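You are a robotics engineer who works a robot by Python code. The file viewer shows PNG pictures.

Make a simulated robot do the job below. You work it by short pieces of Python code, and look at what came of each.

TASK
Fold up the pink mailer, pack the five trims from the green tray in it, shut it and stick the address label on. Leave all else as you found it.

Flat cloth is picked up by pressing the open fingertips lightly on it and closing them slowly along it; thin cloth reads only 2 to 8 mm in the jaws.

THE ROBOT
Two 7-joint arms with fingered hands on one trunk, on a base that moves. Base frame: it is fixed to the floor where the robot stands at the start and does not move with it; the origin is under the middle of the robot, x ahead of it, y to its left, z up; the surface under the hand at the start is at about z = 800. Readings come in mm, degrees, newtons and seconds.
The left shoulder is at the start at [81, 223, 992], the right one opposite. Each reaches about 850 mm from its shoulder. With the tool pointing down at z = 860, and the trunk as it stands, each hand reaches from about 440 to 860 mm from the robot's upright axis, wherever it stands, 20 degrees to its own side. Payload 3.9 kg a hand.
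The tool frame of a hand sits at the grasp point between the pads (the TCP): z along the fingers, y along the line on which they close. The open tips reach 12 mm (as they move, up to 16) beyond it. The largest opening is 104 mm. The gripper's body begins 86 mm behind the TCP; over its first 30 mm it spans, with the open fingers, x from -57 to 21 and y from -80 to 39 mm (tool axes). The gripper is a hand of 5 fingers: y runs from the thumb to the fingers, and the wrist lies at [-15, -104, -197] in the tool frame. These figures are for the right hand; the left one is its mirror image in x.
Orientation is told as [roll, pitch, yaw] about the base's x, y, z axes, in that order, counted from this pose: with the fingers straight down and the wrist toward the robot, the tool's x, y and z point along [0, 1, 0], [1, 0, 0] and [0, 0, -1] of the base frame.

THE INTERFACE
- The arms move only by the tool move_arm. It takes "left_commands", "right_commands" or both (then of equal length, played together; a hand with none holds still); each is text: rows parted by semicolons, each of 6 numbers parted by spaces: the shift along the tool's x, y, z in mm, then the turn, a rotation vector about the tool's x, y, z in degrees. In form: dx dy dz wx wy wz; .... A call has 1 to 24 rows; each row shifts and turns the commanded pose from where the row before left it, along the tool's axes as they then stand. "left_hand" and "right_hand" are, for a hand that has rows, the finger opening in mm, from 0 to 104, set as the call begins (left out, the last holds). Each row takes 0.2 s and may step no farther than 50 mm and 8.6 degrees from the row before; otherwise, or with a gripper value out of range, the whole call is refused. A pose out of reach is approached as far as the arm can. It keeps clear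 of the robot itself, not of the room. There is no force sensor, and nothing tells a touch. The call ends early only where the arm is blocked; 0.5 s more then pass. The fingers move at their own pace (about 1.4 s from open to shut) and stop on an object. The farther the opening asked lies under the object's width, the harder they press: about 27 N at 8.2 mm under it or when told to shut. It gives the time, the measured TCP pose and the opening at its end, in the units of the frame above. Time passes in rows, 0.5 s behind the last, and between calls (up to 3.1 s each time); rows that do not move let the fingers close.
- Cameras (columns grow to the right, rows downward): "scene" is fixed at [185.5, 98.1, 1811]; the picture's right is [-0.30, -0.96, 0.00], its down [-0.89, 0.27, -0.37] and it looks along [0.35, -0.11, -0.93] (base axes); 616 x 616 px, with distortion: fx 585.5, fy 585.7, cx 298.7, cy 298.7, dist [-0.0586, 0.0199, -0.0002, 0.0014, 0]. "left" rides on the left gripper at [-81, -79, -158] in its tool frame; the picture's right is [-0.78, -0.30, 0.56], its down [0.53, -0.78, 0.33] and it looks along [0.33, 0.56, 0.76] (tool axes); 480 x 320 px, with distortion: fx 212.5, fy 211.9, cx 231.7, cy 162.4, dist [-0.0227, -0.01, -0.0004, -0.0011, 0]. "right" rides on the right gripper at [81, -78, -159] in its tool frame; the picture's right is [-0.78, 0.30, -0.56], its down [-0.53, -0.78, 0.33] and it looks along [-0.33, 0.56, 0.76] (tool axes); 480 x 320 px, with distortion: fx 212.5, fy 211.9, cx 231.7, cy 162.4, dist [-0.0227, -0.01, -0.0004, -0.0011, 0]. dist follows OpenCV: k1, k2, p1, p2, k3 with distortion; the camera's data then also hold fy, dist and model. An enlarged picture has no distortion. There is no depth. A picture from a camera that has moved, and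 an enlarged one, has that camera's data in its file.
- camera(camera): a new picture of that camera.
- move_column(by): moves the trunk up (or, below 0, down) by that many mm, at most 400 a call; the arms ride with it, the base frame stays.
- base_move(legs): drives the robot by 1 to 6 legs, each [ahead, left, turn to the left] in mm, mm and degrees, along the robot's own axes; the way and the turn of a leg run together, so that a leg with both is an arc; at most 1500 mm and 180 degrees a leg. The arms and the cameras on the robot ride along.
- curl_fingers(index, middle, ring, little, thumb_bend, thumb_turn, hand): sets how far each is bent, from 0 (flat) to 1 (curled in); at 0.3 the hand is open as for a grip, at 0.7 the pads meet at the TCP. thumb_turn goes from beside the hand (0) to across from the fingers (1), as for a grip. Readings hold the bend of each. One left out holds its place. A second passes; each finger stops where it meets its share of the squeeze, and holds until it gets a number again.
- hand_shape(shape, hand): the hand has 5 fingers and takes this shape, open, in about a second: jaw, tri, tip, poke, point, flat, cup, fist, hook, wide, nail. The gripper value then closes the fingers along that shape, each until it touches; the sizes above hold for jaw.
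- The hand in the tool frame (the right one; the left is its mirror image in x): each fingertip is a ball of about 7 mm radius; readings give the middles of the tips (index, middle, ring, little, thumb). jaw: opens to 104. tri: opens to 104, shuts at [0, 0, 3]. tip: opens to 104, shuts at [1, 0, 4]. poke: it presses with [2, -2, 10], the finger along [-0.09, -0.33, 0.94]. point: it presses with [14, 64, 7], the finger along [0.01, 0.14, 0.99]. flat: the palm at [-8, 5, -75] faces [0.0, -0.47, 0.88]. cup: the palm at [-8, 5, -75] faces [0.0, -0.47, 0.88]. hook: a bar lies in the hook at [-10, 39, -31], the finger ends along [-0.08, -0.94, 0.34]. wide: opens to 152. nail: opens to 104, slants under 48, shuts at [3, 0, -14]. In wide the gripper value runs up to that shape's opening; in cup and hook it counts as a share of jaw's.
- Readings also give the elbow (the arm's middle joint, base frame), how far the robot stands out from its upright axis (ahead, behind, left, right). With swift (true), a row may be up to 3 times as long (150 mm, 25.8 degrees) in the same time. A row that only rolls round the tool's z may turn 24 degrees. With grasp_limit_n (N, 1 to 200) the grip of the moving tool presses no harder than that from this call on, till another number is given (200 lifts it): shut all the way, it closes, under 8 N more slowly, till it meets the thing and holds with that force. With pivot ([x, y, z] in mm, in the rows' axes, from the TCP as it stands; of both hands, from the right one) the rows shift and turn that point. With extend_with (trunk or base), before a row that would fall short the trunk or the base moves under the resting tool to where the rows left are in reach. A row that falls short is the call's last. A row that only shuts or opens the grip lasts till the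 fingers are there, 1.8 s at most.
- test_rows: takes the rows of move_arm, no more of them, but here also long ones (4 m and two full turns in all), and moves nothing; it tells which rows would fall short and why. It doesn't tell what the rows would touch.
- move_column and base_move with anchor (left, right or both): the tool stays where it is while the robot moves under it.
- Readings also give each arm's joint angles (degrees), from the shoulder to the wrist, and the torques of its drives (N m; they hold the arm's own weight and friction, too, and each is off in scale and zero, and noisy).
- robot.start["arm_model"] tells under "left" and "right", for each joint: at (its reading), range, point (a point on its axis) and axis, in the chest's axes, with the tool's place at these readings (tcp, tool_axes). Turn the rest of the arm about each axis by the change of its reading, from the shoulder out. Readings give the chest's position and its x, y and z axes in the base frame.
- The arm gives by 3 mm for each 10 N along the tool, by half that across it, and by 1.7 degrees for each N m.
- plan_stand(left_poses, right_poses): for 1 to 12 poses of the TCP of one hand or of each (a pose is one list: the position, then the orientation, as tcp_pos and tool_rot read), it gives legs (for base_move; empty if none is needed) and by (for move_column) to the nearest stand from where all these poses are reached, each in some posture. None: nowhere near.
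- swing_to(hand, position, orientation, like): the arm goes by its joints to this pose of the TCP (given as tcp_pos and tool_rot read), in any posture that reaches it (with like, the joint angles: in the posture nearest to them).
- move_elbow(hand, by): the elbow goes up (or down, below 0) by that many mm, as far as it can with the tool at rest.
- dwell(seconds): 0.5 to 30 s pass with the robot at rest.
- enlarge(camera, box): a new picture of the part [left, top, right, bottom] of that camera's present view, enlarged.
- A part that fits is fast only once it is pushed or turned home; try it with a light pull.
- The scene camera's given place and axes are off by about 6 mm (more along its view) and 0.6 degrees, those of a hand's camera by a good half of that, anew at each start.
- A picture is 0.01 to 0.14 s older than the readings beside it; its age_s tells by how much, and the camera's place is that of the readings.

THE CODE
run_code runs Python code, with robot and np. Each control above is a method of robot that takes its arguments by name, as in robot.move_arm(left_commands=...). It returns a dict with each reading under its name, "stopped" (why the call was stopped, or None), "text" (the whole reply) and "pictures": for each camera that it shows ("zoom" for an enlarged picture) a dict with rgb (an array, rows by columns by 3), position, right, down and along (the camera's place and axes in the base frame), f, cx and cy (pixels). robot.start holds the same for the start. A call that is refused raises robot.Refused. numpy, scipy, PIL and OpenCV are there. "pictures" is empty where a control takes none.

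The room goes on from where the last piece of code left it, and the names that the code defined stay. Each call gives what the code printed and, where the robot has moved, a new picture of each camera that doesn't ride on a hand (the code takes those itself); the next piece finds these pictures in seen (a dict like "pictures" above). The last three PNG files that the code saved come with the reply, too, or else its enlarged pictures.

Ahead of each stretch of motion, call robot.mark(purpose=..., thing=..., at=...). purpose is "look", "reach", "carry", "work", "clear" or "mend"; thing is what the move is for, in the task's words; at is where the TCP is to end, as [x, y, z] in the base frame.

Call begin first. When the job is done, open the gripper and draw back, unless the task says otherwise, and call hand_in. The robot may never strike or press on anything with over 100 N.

Request:
begin()

```text
The code runs in /workdir/runs/start0.
time_s: 0.0
left_tcp_pos: [509.2, 164.4, 1048.4]
left_tool_rot: [0.0, 0.1, 0.1]
left_finger_gap: 103.6
left_shape: jaw
left_bend: [0.3, 0.3, 0.3, 0.3, 0.3, 0.97]
left_fingertips: [[-6.0, 58.3, 2.9], [11.6, 58.7, 3.9], [28.4, 60.5, 0.6], [42.4, 56.9, -19.2], [-0.6, -59.1, 1.8]]
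left_joint angles: [114.1, 36.4, -51.6, 105.8, 73.1, -115.2, 58.2]
left_joint torques: [14.63, -0.15, 5.69, -2.61, -0.53, 0.28, -0.05]
left_elbow: [347.5, 407.5, 1050.1]
right_tcp_pos: [404.1, -237.1, 1034.3]
right_tool_rot: [0.1, 0.1, 0.0]
right_finger_gap: 103.6
right_shape: jaw
right_bend: [0.3, 0.3, 0.3, 0.3, 0.3, 0.97]
right_fingertips: [[6.5, 58.2, 3.3], [-10.9, 58.9, 3.9], [-28.1, 59.1, 0.0], [-42.7, 56.9, -19.4], [-0.2, -59.3, 1.9]]
right_joint angles: [18.1, 130.4, 33.3, 125.5, 114.4, -66.2, 53.1]
right_joint torques: [6.06, 6.09, 4.32, -5.09, -0.62, 0.55, 0.02]
right_elbow: [83.5, -465.9, 1214.1]
trunk travel left (down, up): [-125.0, 266.0]
robot x, y, heading: [-3.0, 3.5, 0.0]
stands out: [585.0, 440.0, 482.0, 545.0]
chest position: [43.2, -1.6, 1002.4]
chest axes: [[0.9681, 0.0001, -0.2504], [0.0, 1.0, 0.0004], [0.2504, -0.0004, 0.9681]]
at 0 s; pictures: scene
```

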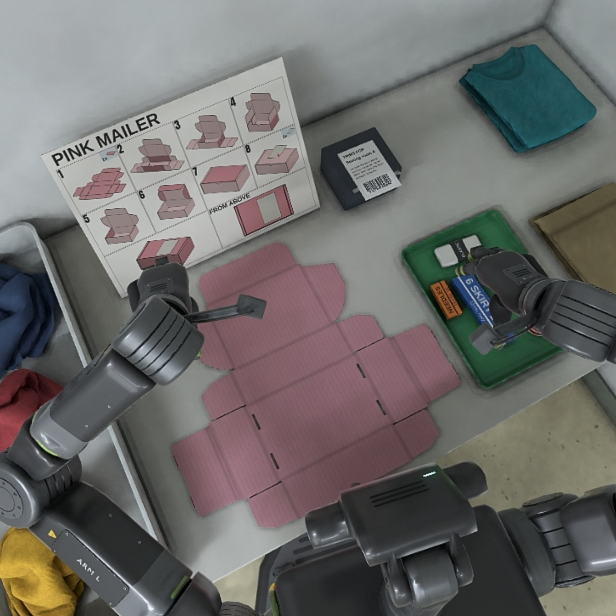

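```python
from PIL import Image
import cv2, json
print(robot.start.keys())
for k,v in robot.start.items():
    if k not in ('pictures','text'): print(k, v)
print({k:(v if k!='rgb' else v.shape) for k,v in robot.start['pictures']['scene'].items()})
def save(p,name):
    Image.fromarray(np.asarray(p['rgb']).astype('uint8')).save(name)
r=robot.enlarge(camera='scene',box=[40,50,330,300]); save(r['pictures']['zoom'],'a.png')
r=robot.enlarge(camera='scene',box=[160,230,470,540]); save(r['pictures']['zoom'],'b.png')
r=robot.enlarge(camera='scene',box=[390,195,590,395]); save(r['pictures']['zoom'],'c.png')
print({k:(v if k!='rgb' else v.shape) for k,v in r['pictures']['zoom'].items()})
```

```text
dict_keys(['stopped', 'text', 'time_s', 'left_tcp_pos', 'left_tool_rot', 'left_finger_gap', 'left_shape', 'left_bend', 'left_fingertips', 'left_joint angles', 'left_joint torques', 'left_elbow', 'right_tcp_pos', 'right_tool_rot', 'right_finger_gap', 'right_shape', 'right_bend', 'right_fingertips', 'right_joint angles', 'right_joint torques', 'right_elbow', 'trunk travel left (down, up)', 'robot x, y, heading', 'stands out', 'chest position', 'chest axes', 'pictures', 'arm_model'])
stopped None
time_s 0.0
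left_tcp_pos [509.2, 164.4, 1048.4]
left_tool_rot [0.0, 0.1, 0.1]
left_finger_gap 103.6
left_shape jaw
left_bend [0.3, 0.3, 0.3, 0.3, 0.3, 0.97]
left_fingertips [[-6.0, 58.3, 2.9], [11.6, 58.7, 3.9], [28.4, 60.5, 0.6], [42.4, 56.9, -19.2], [-0.6, -59.1, 1.8]]
left_joint angles [114.1, 36.4, -51.6, 105.8, 73.1, -115.2, 58.2]
left_joint torques [14.63, -0.15, 5.69, -2.61, -0.53, 0.28, -0.05]
left_elbow [347.5, 407.5, 1050.1]
right_tcp_pos [404.1, -237.1, 1034.3]
right_tool_rot [0.1, 0.1, 0.0]
right_finger_gap 103.6
right_shape jaw
right_bend [0.3, 0.3, 0.3, 0.3, 0.3, 0.97]
right_fingertips [[6.5, 58.2, 3.3], [-10.9, 58.9, 3.9], [-28.1, 59.1, 0.0], [-42.7, 56.9, -19.4], [-0.2, -59.3, 1.9]]
right_joint angles [18.1, 130.4, 33.3, 125.5, 114.4, -66.2, 53.1]
right_joint torques [6.06, 6.09, 4.32, -5.09, -0.62, 0.55, 0.02]
right_elbow [83.5, -465.9, 1214.1]
trunk travel left (down, up) [-125.0, 266.0]
robot x, y, heading [-3.0, 3.5, 0.0]
stands out [585.0, 440.0, 482.0, 545.0]
chest position [43.2, -1.6, 1002.4]
chest axes [[0.9681, 0.0001, -0.2504], [0.0, 1.0, 0.0004], [0.2504, -0.0004, 0.9681]]
arm_model {'left': {'at': [114.09, 36.38, -51.6, 105.83, 73.06, -115.23, 58.21], 'range': [[-66.0, 170.0], [-23.0, 147.0], [-147.0, 147.0], [2.0, 144.0], [-164.0, 164.0], [-115.0, 115.0], [-172.0, 172.0]], 'point': [[38.3, 153.9, 0.3], [38.3, 223.4, 0.2], [110.5, 281.7, 32.6], [282.3, 405.1, 123.4], [293.7, 338.7, 195.6], [286.1, 180.6, 327.0], [329.1, 180.6, 292.7]], 'axis': [[-0.0001, -1.0, 0.0004], [-0.4097, 0.0004, 0.9122], [-0.7345, -0.5931, -0.3297], [0.6571, -0.5003, -0.5638], [0.0373, 0.7686, -0.6386], [-0.5288, -0.527, -0.6653], [-0.7829, 0.0002, 0.6221]], 'slides': [False, False, False, False, False, False, False], 'tcp': [436.6, 165.6, 162.2], 'tool_axes': [[0.0, 1.0, -0.0004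], [0.968, 0.0001, 0.2509], [0.2509, -0.0004, -0.968]]}, 'right': {'at': [18.14, 130.4, 33.29, 125.49, 114.37, -66.18, 53.11], 'range': [[-66.0, 170.0], [-23.0, 147.0], [-147.0, 147.0], [2.0, 144.0], [-164.0, 164.0], [-115.0, 115.0], [-172.0, 172.0]], 'point': [[38.2, -153.2, 0.4], [38.2, -222.7, 0.4], [18.3, -297.5, 60.9], [-15.0, -464.9, 215.3], [53.1, -402.4, 250.3], [188.3, -251.9, 287.0], [231.4, -251.9, 252.8]], 'axis': [[-0.0001, -1.0, 0.0004], [-0.9498, 0.0, -0.3129], [-0.2029, -0.7612, 0.6159], [-0.7204, 0.5421, 0.4326], [0.6578, 0.7317, 0.1785], [0.4975, -0.6001, 0.6264], [0.783, -0.0002, -0.6221]], 'slides': [False, False, False, False, False, False, False], 'tcp': [338.9, -237.0, 122.3], 'tool_axes': [[0.0, 1.0, -0.0003], [0.968, 0.0001, 0.2509], [0.2509, -0.0003, -0.968]]}}
{'position': array([ 185.5,   98.1, 1811. ]), 'right': array([-0.2955, -0.9554,  0.    ]), 'down': array([-0.8881,  0.2747, -0.3685]), 'along': array([ 0.352 , -0.1089, -0.9296]), 'f': 585.5, 'cx': 298.7, 'cy': 298.7, 'fy': 585.7, 'dist': array([-0.0586,  0.0199, -0.0002,  0.0014,  0.    ]), 'model': 'radial', 'age_s': 0.033, 'rgb': (616, 616, 3)}
{'position': array([ 185.5,   98.1, 1811. ]), 'right': array([-0.2955, -0.9554,  0.    ]), 'down': array([-0.8881,  0.2747, -0.3685]), 'along': array([ 0.352 , -0.1089, -0.9296]), 'f': 1769.7, 'cx': -276.2, 'cy': 319.1, 'age_s': 0.033, 'rgb': (616, 616, 3)}
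at 0 s; pictures: a.png, b.png, c.png
```

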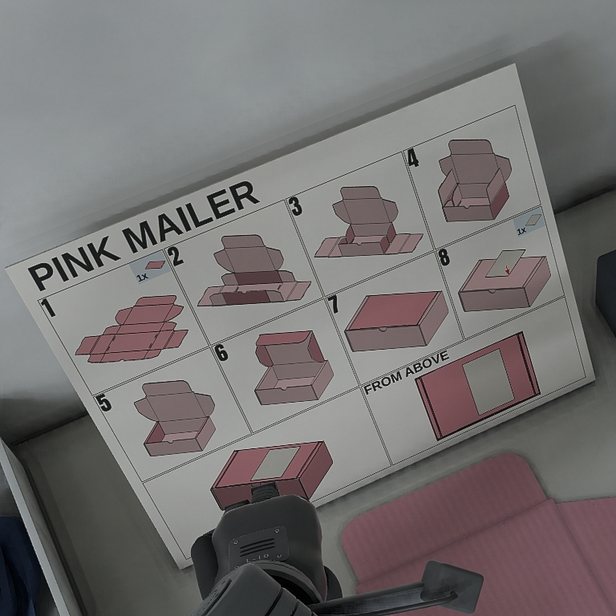

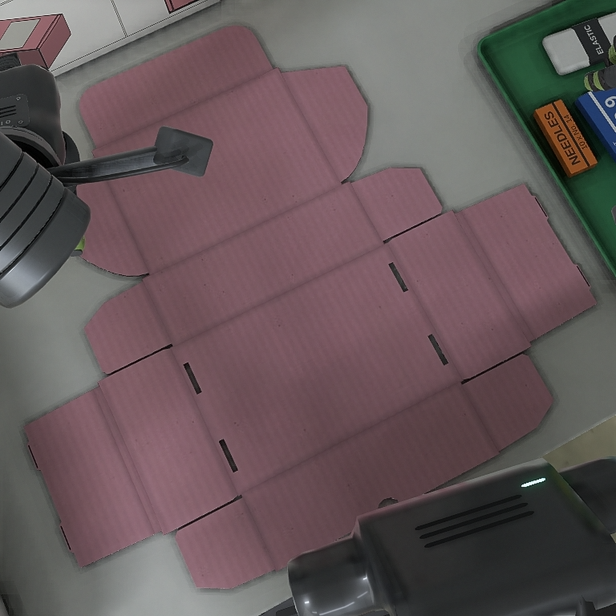

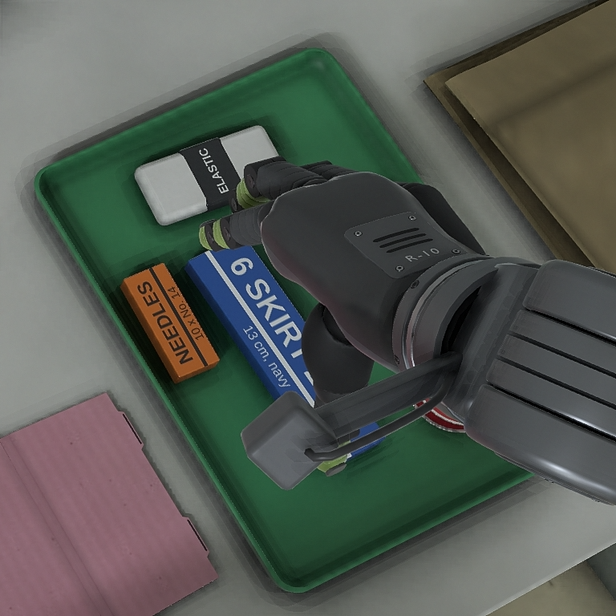

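```python
def zoom(cam,box,name):
    r=robot.enlarge(camera=cam,box=box); p=r['pictures']['zoom']; save(p,name); return p
zoom('scene',[60,115,190,245],'a.png')
zoom('scene',[175,80,305,210],'b.png')
zoom('scene',[130,160,310,290],'c.png')
```

```text
at 0 s; pictures: a.png, b.png, c.png
```

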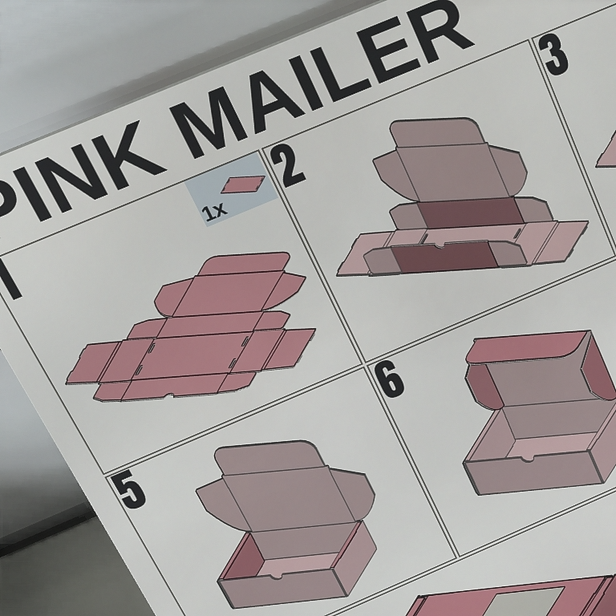

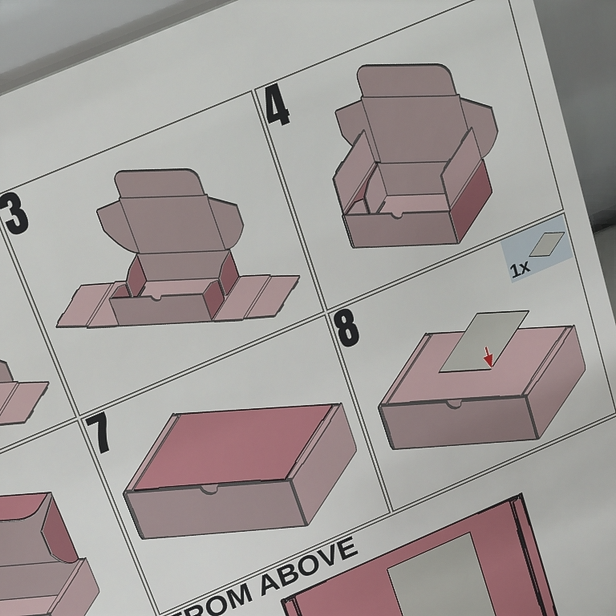

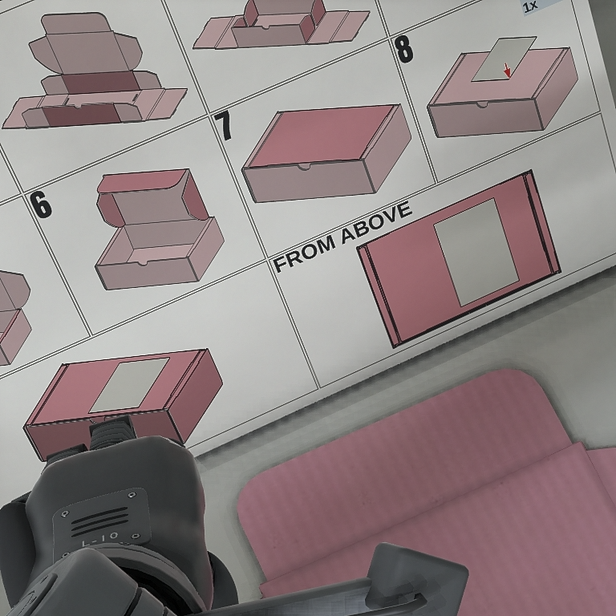

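```python
zoom('scene',[310,115,420,225],'a.png')
L0=robot.camera(camera='left')['pictures']['left']; R0=robot.camera(camera='right')['pictures']['right']
Image.fromarray(L0['rgb']).resize((960,640),Image.LANCZOS).save('b.png')
Image.fromarray(R0['rgb']).resize((960,640),Image.LANCZOS).save('c.png')
print({k:v for k,v in L0.items() if k!='rgb'})
```

```text
{'position': array([ 428.3,   81.7, 1207.3]), 'right': array([-0.2951, -0.7758, -0.5578]), 'down': array([-0.7773,  0.5344, -0.3321]), 'along': array([ 0.5557,  0.3355, -0.7606]), 'f': 212.5, 'cx': 231.7, 'cy': 162.4, 'fy': 211.9, 'dist': array([-0.0227, -0.01  , -0.0004, -0.0011,  0.    ]), 'model': 'radial', 'age_s': 0.039}
at 0 s; pictures: a.png, b.png, c.png
```

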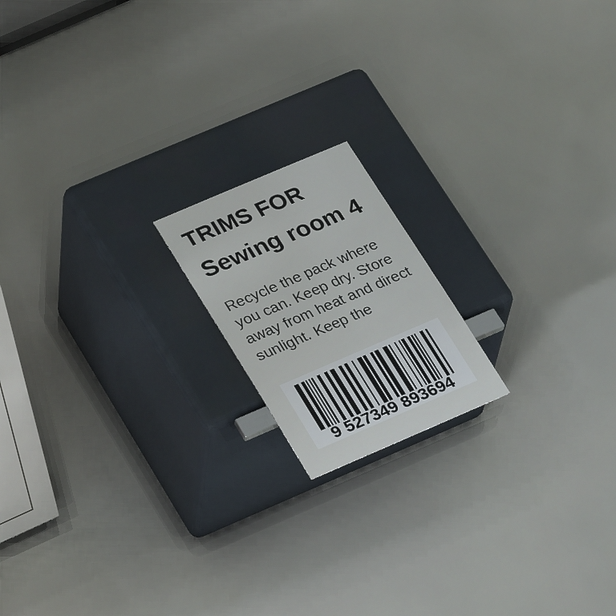

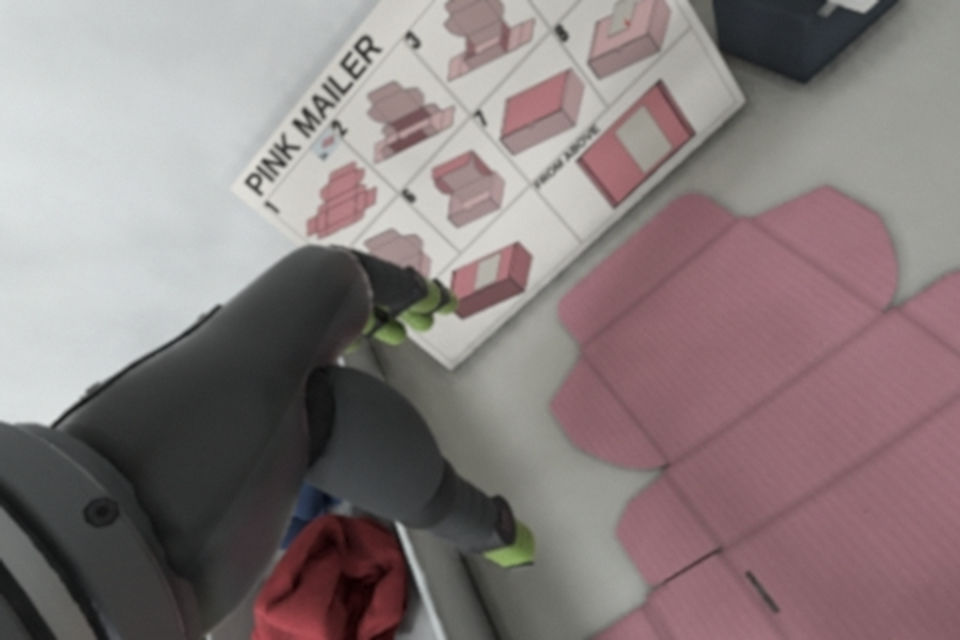

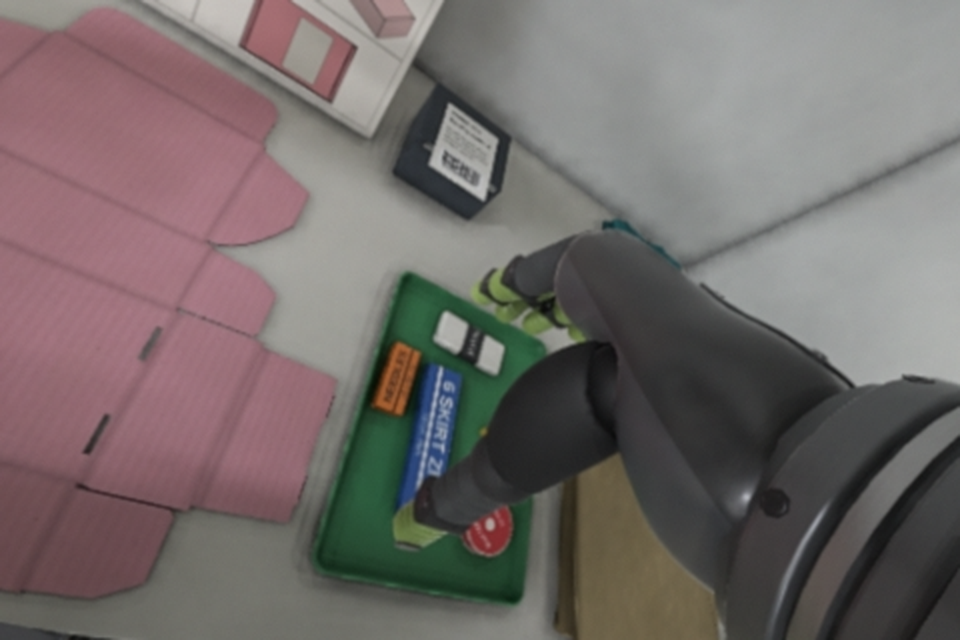

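```python
from scipy.spatial.transform import Rotation as Rot
np.set_printoptions(precision=1,suppress=True,linewidth=160)
def camK(p):
    K=np.array([[p['f'],0,p['cx']],[0,p.get('fy',p['f']),p['cy']],[0,0,1.]]); d=np.array(p.get('dist',np.zeros(5)),float)
    R=np.array([p['right'],p['down'],p['along']],float)
    return K,d,R,np.array(p['position'],float)
def ray(p,u,v):
    K,d,R,c=camK(p)
    x=cv2.undistortPoints(np.array([[[u,v]]],float),K,d)[0,0]
    r=R.T@np.array([x[0],x[1],1.]); return c,r/np.linalg.norm(r)
def onz(p,u,v,z):
    c,r=ray(p,u,v); return c+r*(z-c[2])/r[2]
def proj(p,X):
    K,d,R,c=camK(p); X=np.atleast_2d(np.array(X,float)); Y=(X-c)@R.T
    x=Y[:,0]/Y[:,2]; y=Y[:,1]/Y[:,2]; r2=x*x+y*y
    k=1+d[0]*r2+d[1]*r2*r2+d[4]*r2**3
    xd=x*k+2*d[2]*x*y+d[3]*(r2+2*x*x); yd=y*k+d[2]*(r2+2*y*y)+2*d[3]*x*y
    return np.c_[K[0,0]*xd+K[0,2],K[1,1]*yd+K[1,2]]
def tri(*obs):
    A=np.zeros((3,3));b=np.zeros(3);rs=[]
    for p,u,v in obs:
        c,r=ray(p,u,v);M=np.eye(3)-np.outer(r,r);A+=M;b+=M@c;rs.append((c,M))
    X=np.linalg.solve(A,b); return X,[round(float(np.linalg.norm(M@(X-c))),1) for c,M in rs]
def ortho(p,z,x0,x1,y0,y1,s=2.0,grid=50):
    # picture: up=+x, left=+y
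    H=int((x1-x0)*s);W=int((y1-y0)*s)
    jj,ii=np.meshgrid(np.arange(W),np.arange(H))
    X=np.c_[x1-ii.ravel()/s,y1-jj.ravel()/s,np.full(ii.size,z)]
    uv=proj(p,X).astype(np.float32)
    im=cv2.remap(np.ascontiguousarray(p['rgb']),uv[:,0].reshape(H,W),uv[:,1].reshape(H,W),cv2.INTER_CUBIC)
    if grid:
        for x in range(int(np.ceil(x0/grid)*grid),int(x1),grid):
            i=int((x1-x)*s); cv2.line(im,(0,i),(12,i),(255,255,0),1); cv2.putText(im,str(x),(14,i+4),0,0.4,(255,255,0),1)
            for y in range(int(np.ceil(y0/grid)*grid),int(y1),grid):
                cv2.circle(im,(int((y1-y)*s),i),1,(0,255,255),-1)
        for y in range(int(np.ceil(y0/grid)*grid),int(y1),grid):
            j=int((y1-y)*s); cv2.line(im,(j,0),(j,12),(255,255,0),1); cv2.putText(im,str(y),(j-12,24),0,0.4,(255,255,0),1)
    return im
S0=robot.camera(camera='scene')['pictures']['scene']
Zb=robot.enlarge(camera='scene',box=[160,230,470,540])['pictures']['zoom']
Image.fromarray(ortho(Zb,803,230,740,-220,340,2)).save('a.png')
Image.fromarray(ortho(S0,800,150,1000,-700,560,1)).save('b.png')
Image.fromarray(ortho(L0,803,230,740,-220,340,2)).save('c.png')
```

```text
at 0 s; pictures: a.png, b.png, c.png
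```

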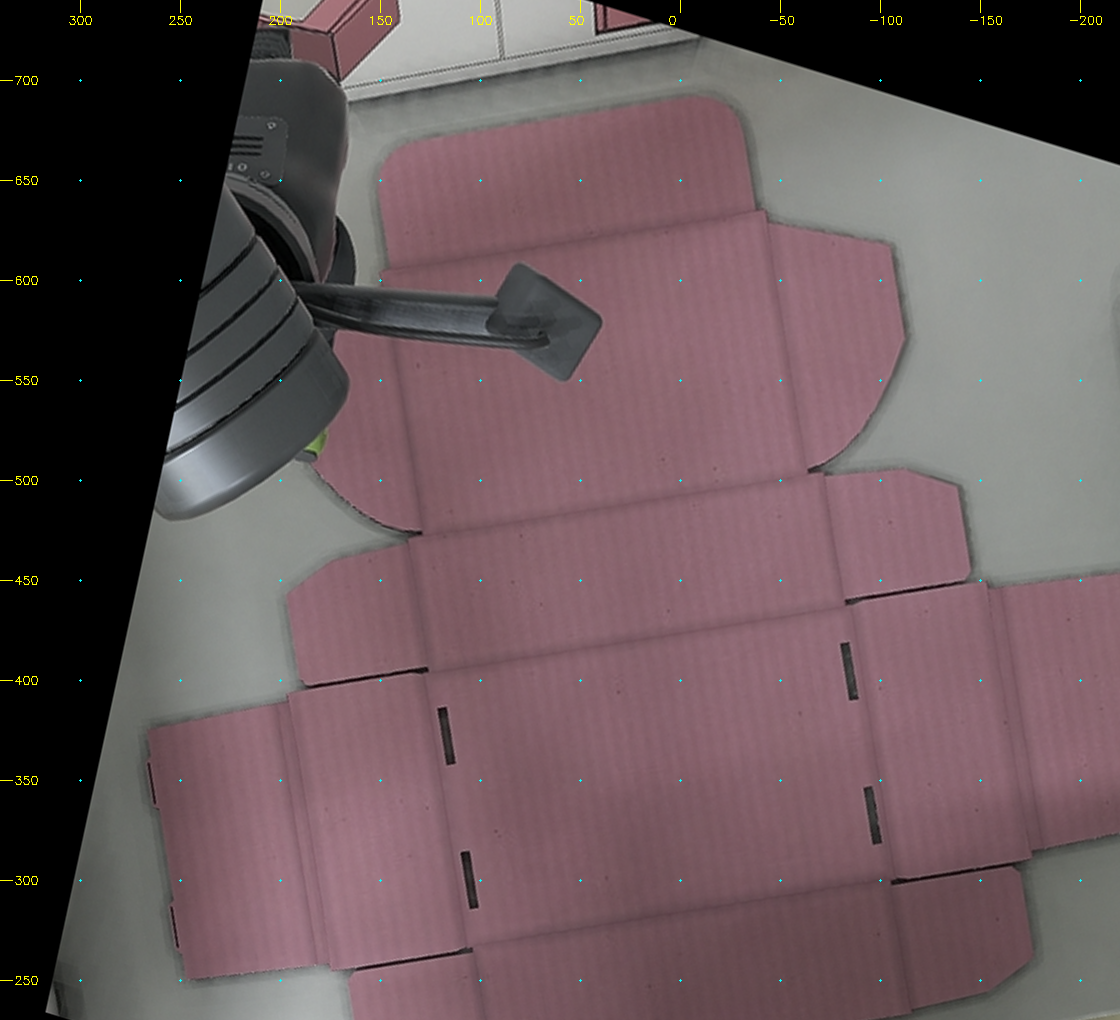

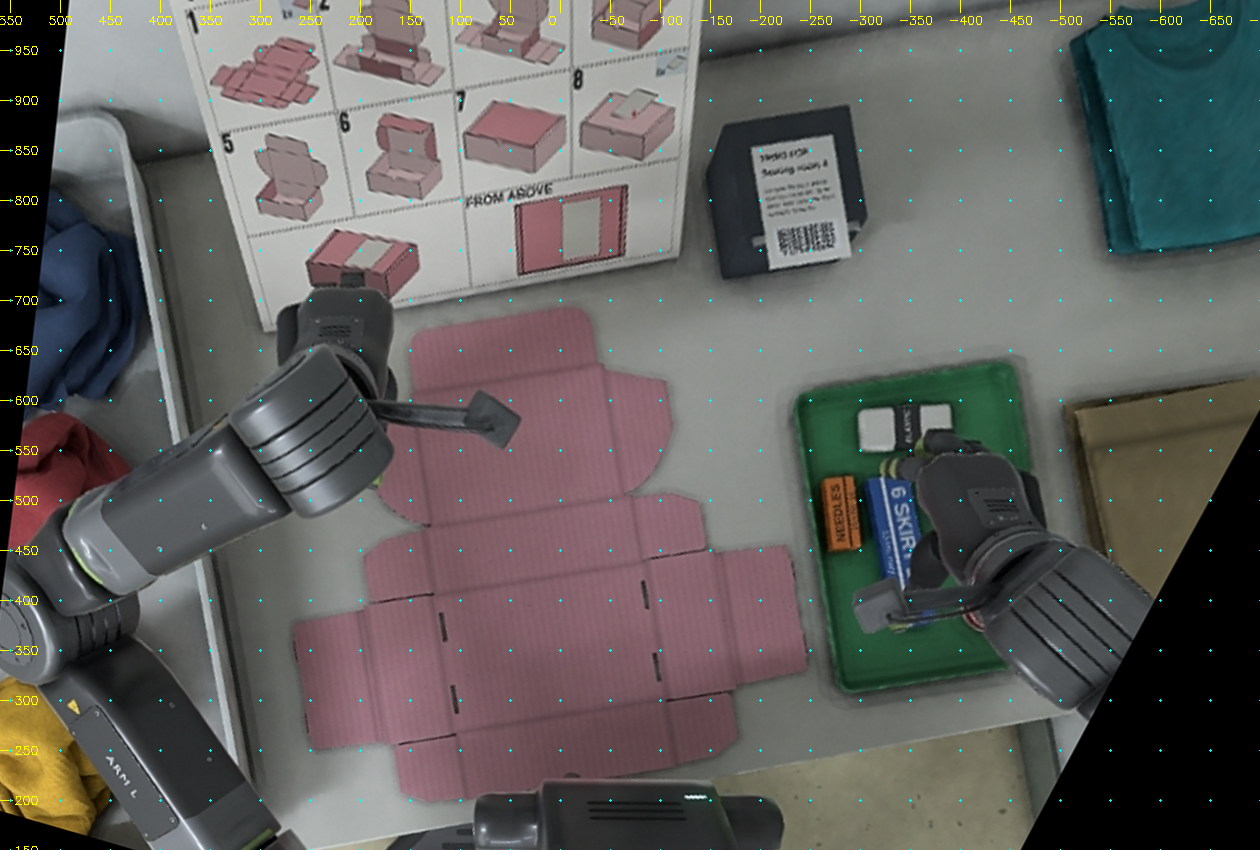

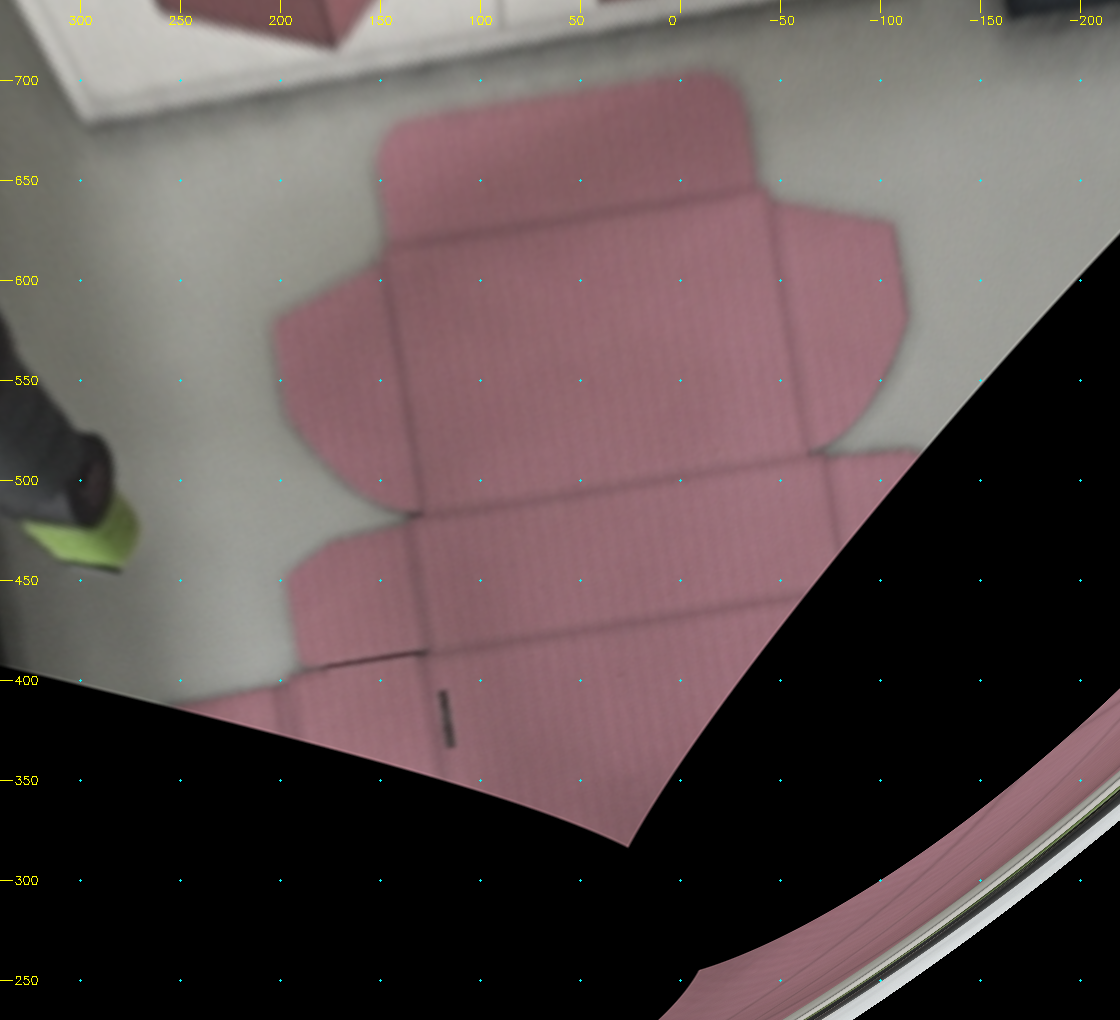

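```python
Z1=zoom('scene',[165,420,270,525],'a.png')
Z2=zoom('scene',[365,310,470,415],'b.png')
Z3=zoom('right',[0,120,200,320],'c.png')
print(Z3['rgb'].shape)
```

```text
(320, 480, 3)
at 0 s; pictures: a.png, b.png, c.png
```

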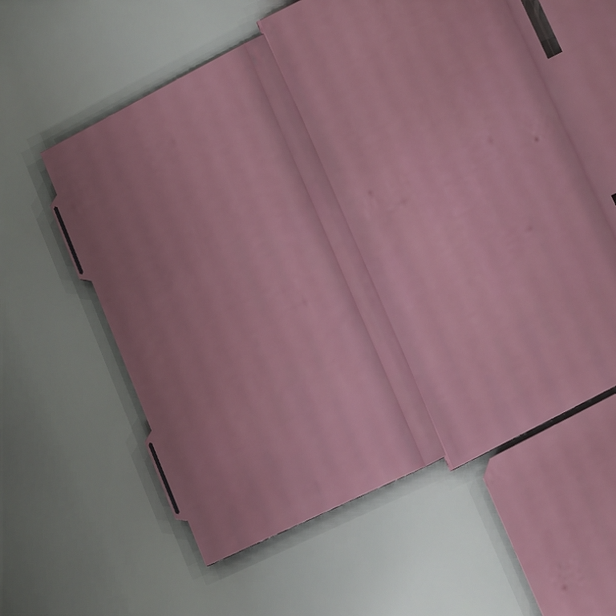

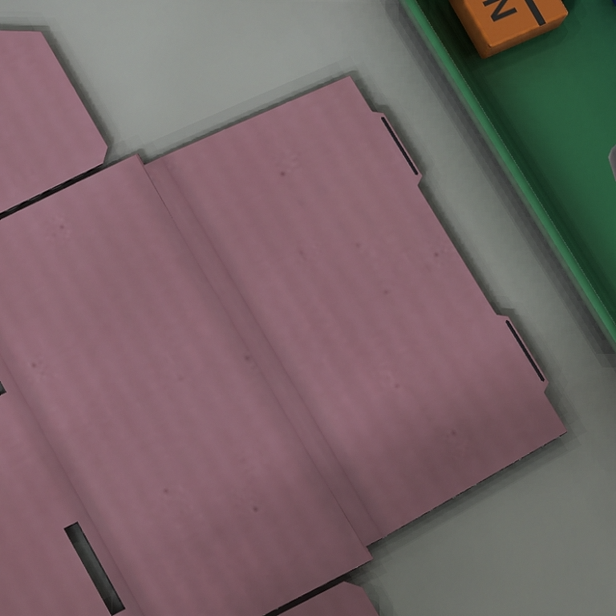

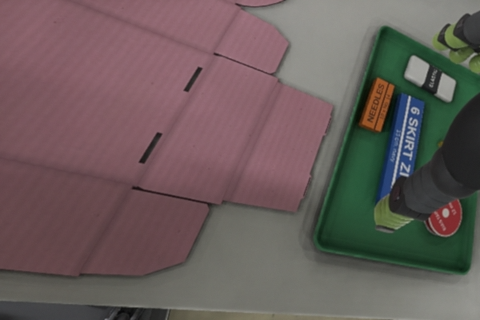

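```python
def tiles(cam,box,zf=4):
    W,H=(616,616) if cam=='scene' else (480,320)
    tw,th=W/zf,H/zf; out=[]
    l,t,r,b=box; l=max(0,l);t=max(0,t);r=min(W,r);b=min(H,b)
    nx=max(1,int(np.ceil((r-l-tw)/(tw*0.85)))+1); ny=max(1,int(np.ceil((b-t-th)/(th*0.85)))+1)
    for x in np.linspace(l,max(l,r-tw),nx):
        for y in np.linspace(t,max(t,b-th),ny):
            x=min(x,W-tw);y=min(y,H-th)
            out.append(robot.enlarge(camera=cam,box=[int(x),int(y),int(x+tw),int(y+th)])['pictures']['zoom'])
    return out
def frame(o,th):
    c,s=np.cos(np.radians(th)),np.sin(np.radians(th))
    T=np.eye(4);T[:3,:3]=[[c,-s,0],[s,c,0],[0,0,1]];T[:3,3]=o;return T
def tf(T,X):
    X=np.array(X,float); return X@T[:3,:3].T+T[:3,3]
def orthoT(ps,T,w,u0,u1,v0,v1,s=2.0,grid=50,fix=None):
    H=int((u1-u0)*s);W=int((v1-v0)*s)
    jj,ii=np.meshgrid(np.arange(W),np.arange(H))
    X=tf(T,np.c_[u1-ii.ravel()/s,v1-jj.ravel()/s,np.full(ii.size,w)])
    im=np.zeros((H,W,3),np.uint8);best=np.full((H,W),-1.0)
    for p in ps:
        if fix: p=fix(p)
        uv=proj(p,X).astype(np.float32);h,wd=p['rgb'].shape[:2]
        m=np.minimum(np.minimum(uv[:,0],wd-1-uv[:,0]),np.minimum(uv[:,1],h-1-uv[:,1])).reshape(H,W)
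        t=cv2.remap(np.ascontiguousarray(p['rgb']),uv[:,0].reshape(H,W),uv[:,1].reshape(H,W),cv2.INTER_CUBIC)
        k=(m>best)&(m>=0); im[k]=t[k];best[k]=m[k]
    if grid:
        for x in range(int(np.ceil(u0/grid)*grid),int(u1),grid):
            i=int((u1-x)*s); cv2.line(im,(0,i),(12,i),(255,255,0),1); cv2.putText(im,str(x),(14,i+4),0,0.4,(255,255,0),1)
            for y in range(int(np.ceil(v0/grid)*grid),int(v1),grid):
                cv2.circle(im,(int((v1-y)*s),i),1,(0,255,255),-1)
        for y in range(int(np.ceil(v0/grid)*grid),int(v1),grid):
            j=int((v1-y)*s); cv2.line(im,(j,0),(j,12),(255,255,0),1); cv2.putText(im,str(y),(j-12,24),0,0.4,(255,255,0),1)
    return im
ST0=tiles('scene',[150,220,480,545],4)
LT0=tiles('left',[260,60,480,320],4)
RT0=tiles('right',[0,0,200,320],4)
B=frame([353,9.5,800],8.9)
Image.fromarray(orthoT(ST0,B,2,-160,360,-280,280,2.5)).save('a.png')
Image.fromarray(orthoT(LT0,B,2,-160,360,-280,280,2.5)).save('b.png')
Image.fromarray(orthoT(RT0,B,2,-160,360,-280,280,2.5)).save('c.png')
```

```text
at 0 s; pictures: a.png, b.png, c.png
```

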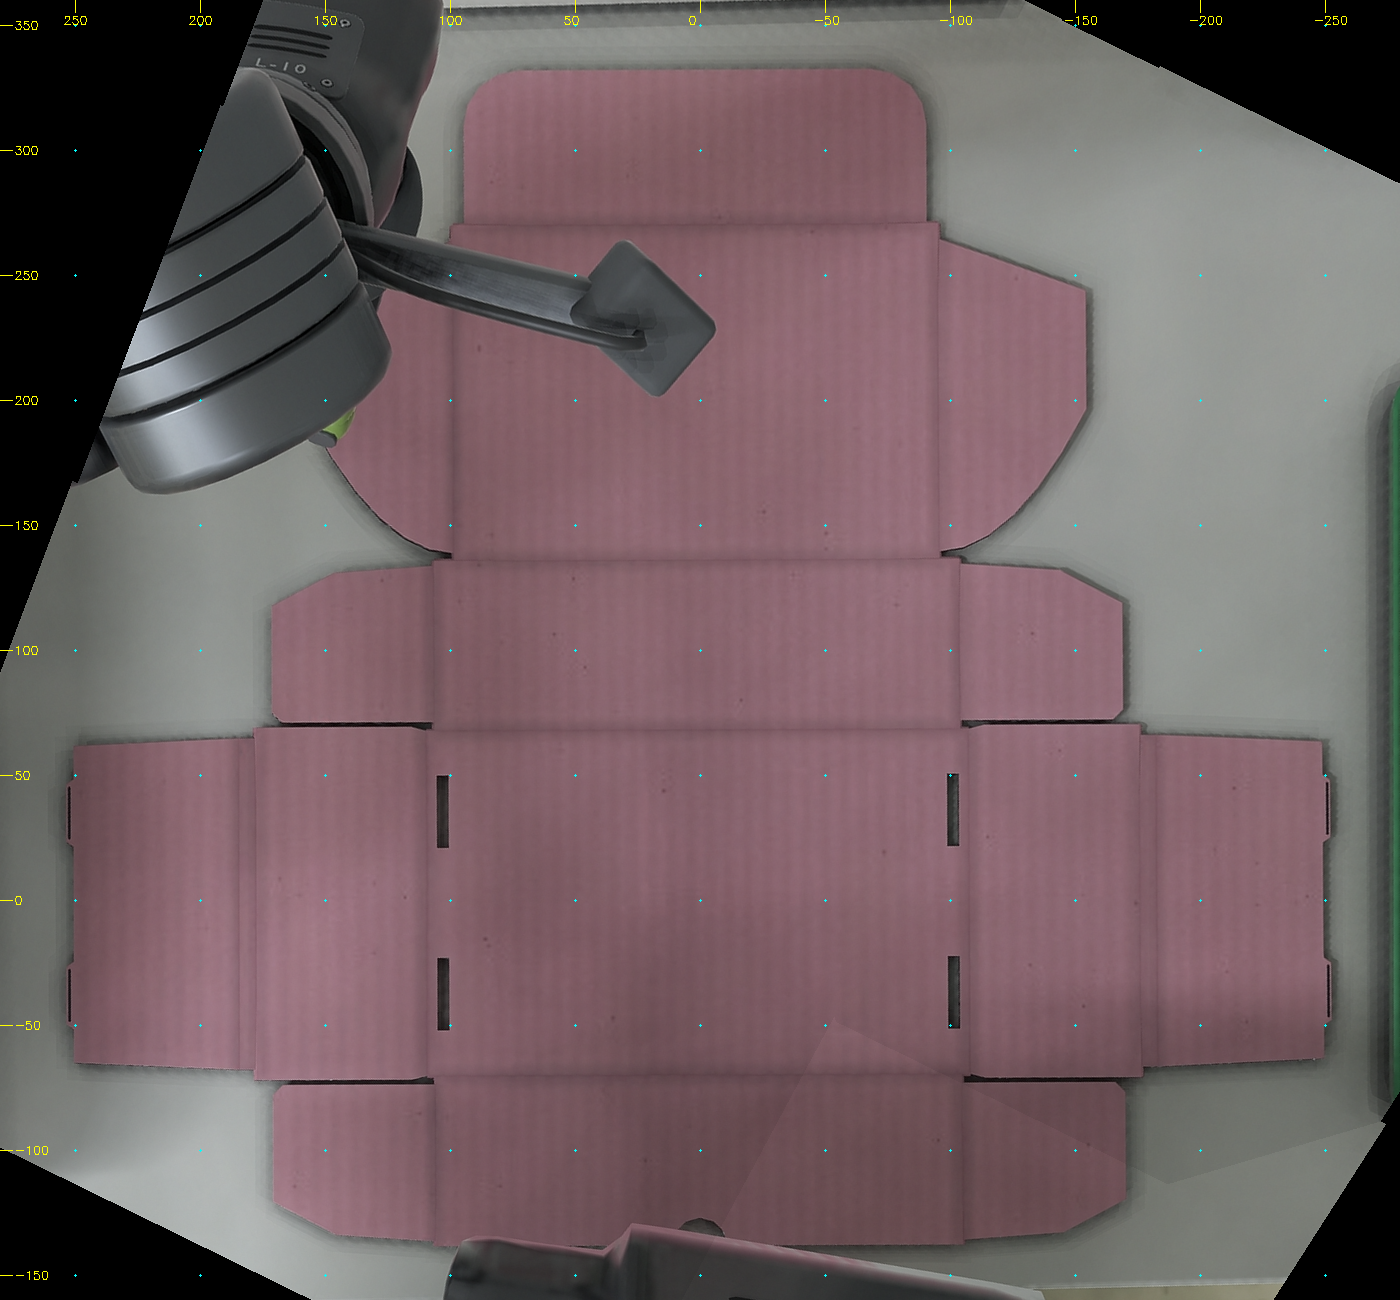

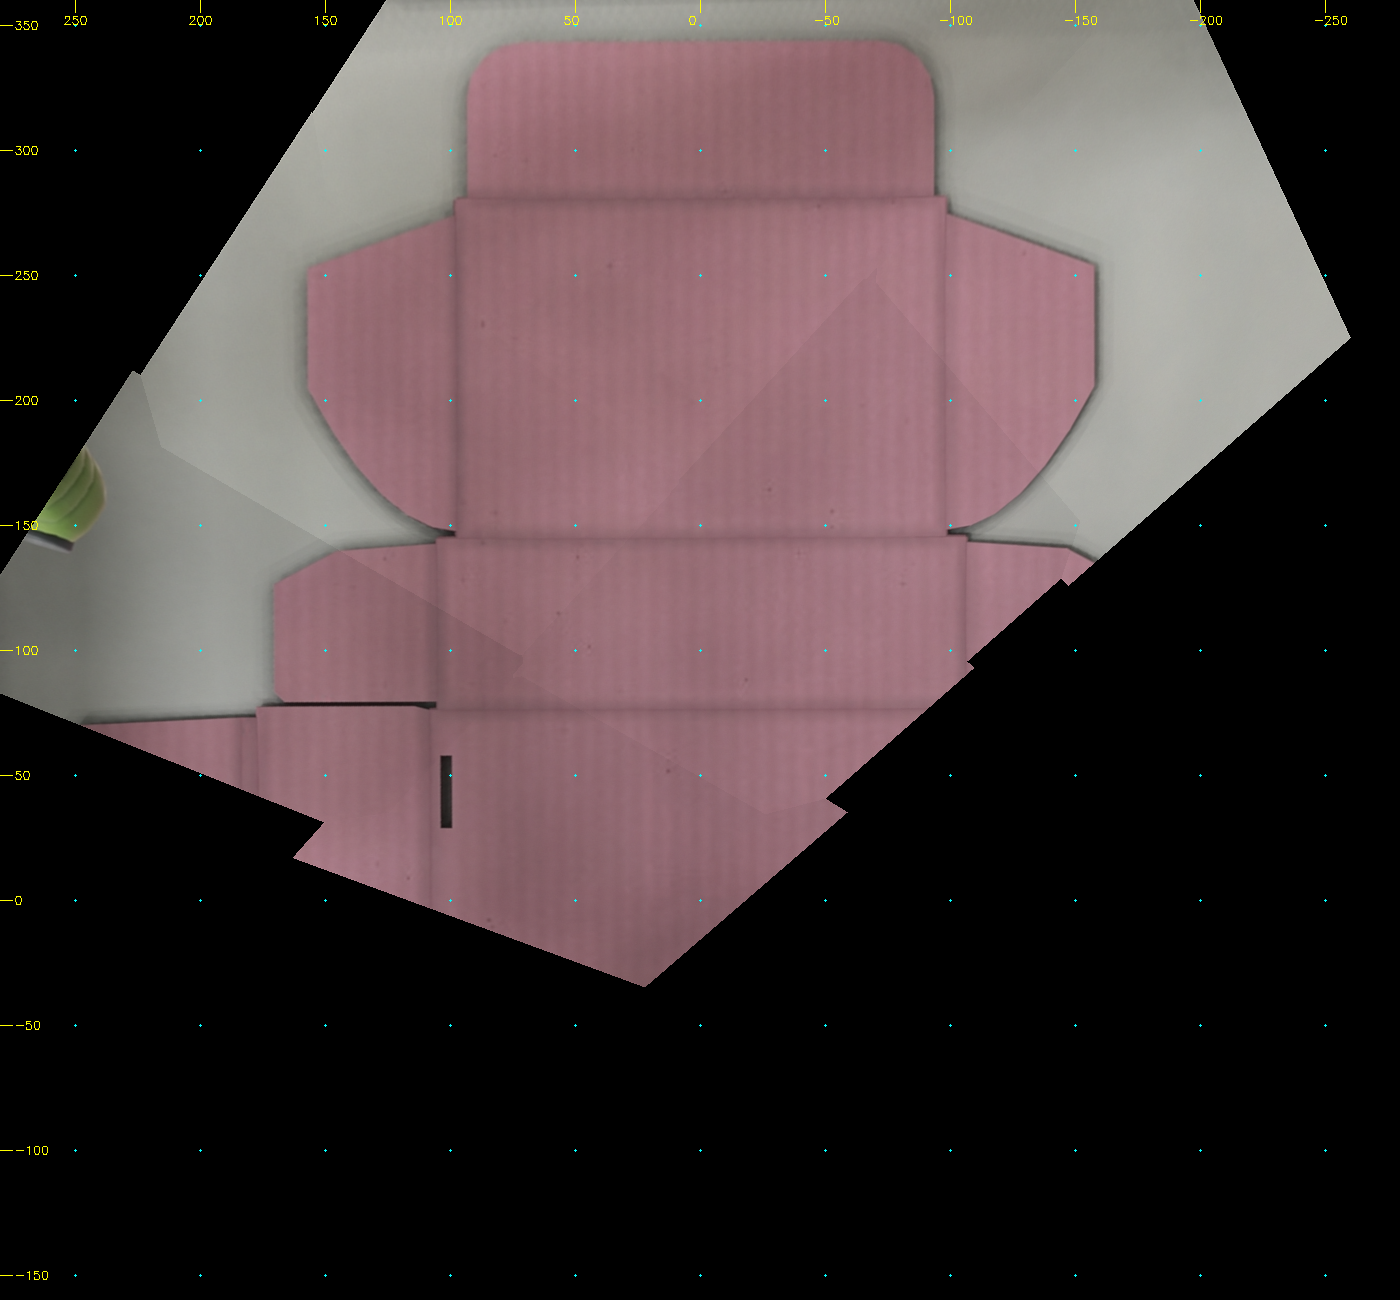

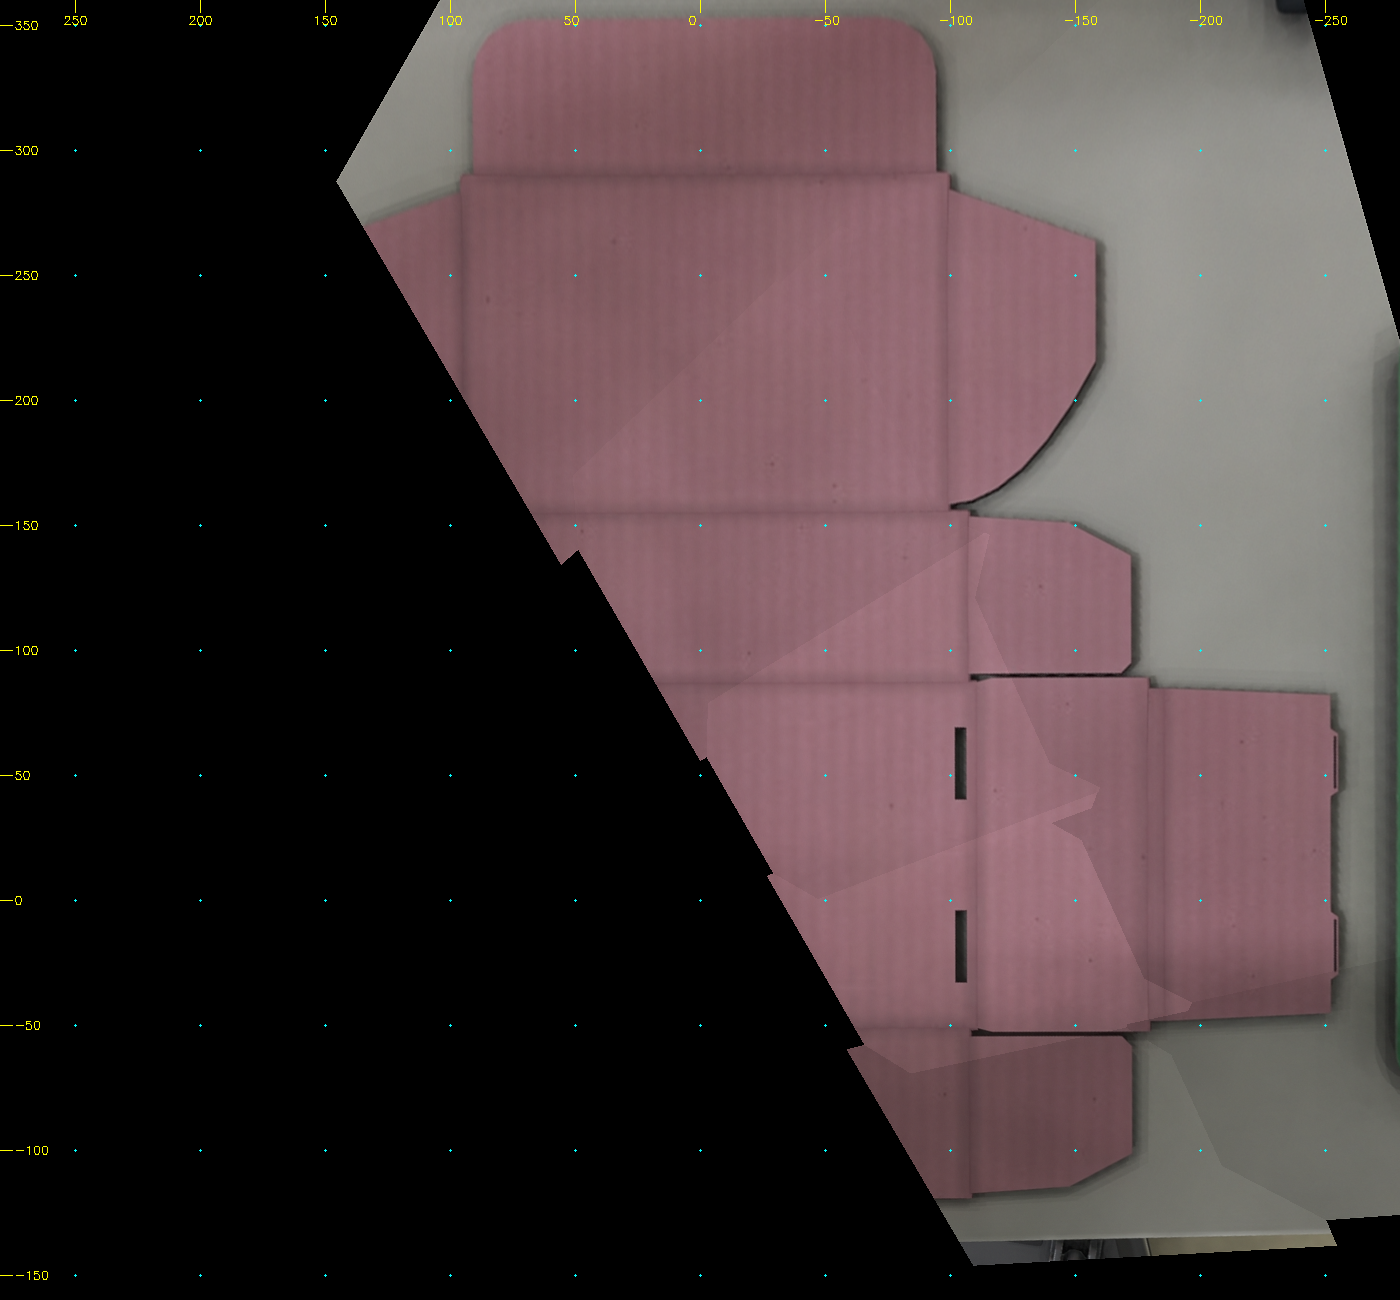

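```python
def big(p,name,k=2): Image.fromarray(p['rgb']).resize((p['rgb'].shape[1]*k,p['rgb'].shape[0]*k),Image.LANCZOS).save(name)
def zm(cam,box): return robot.enlarge(camera=cam,box=box)['pictures']['zoom']
a=zm('right',[175,230,255,283]); b=zm('right',[225,120,305,173]); c=zm('left',[215,240,295,293]); d=zm('left',[160,125,240,178])
Image.fromarray(np.vstack([np.hstack([a['rgb'],b['rgb']]),np.hstack([c['rgb'],d['rgb']])])).resize((1440,960),Image.LANCZOS).save('a.png')
zoom('scene',[440,235,560,355],'b.png')
import inspect
print([m for m in dir(robot) if not m.startswith('_')])
```

```text
['Refused', 'start']
at 0 s; pictures: a.png, b.png
```

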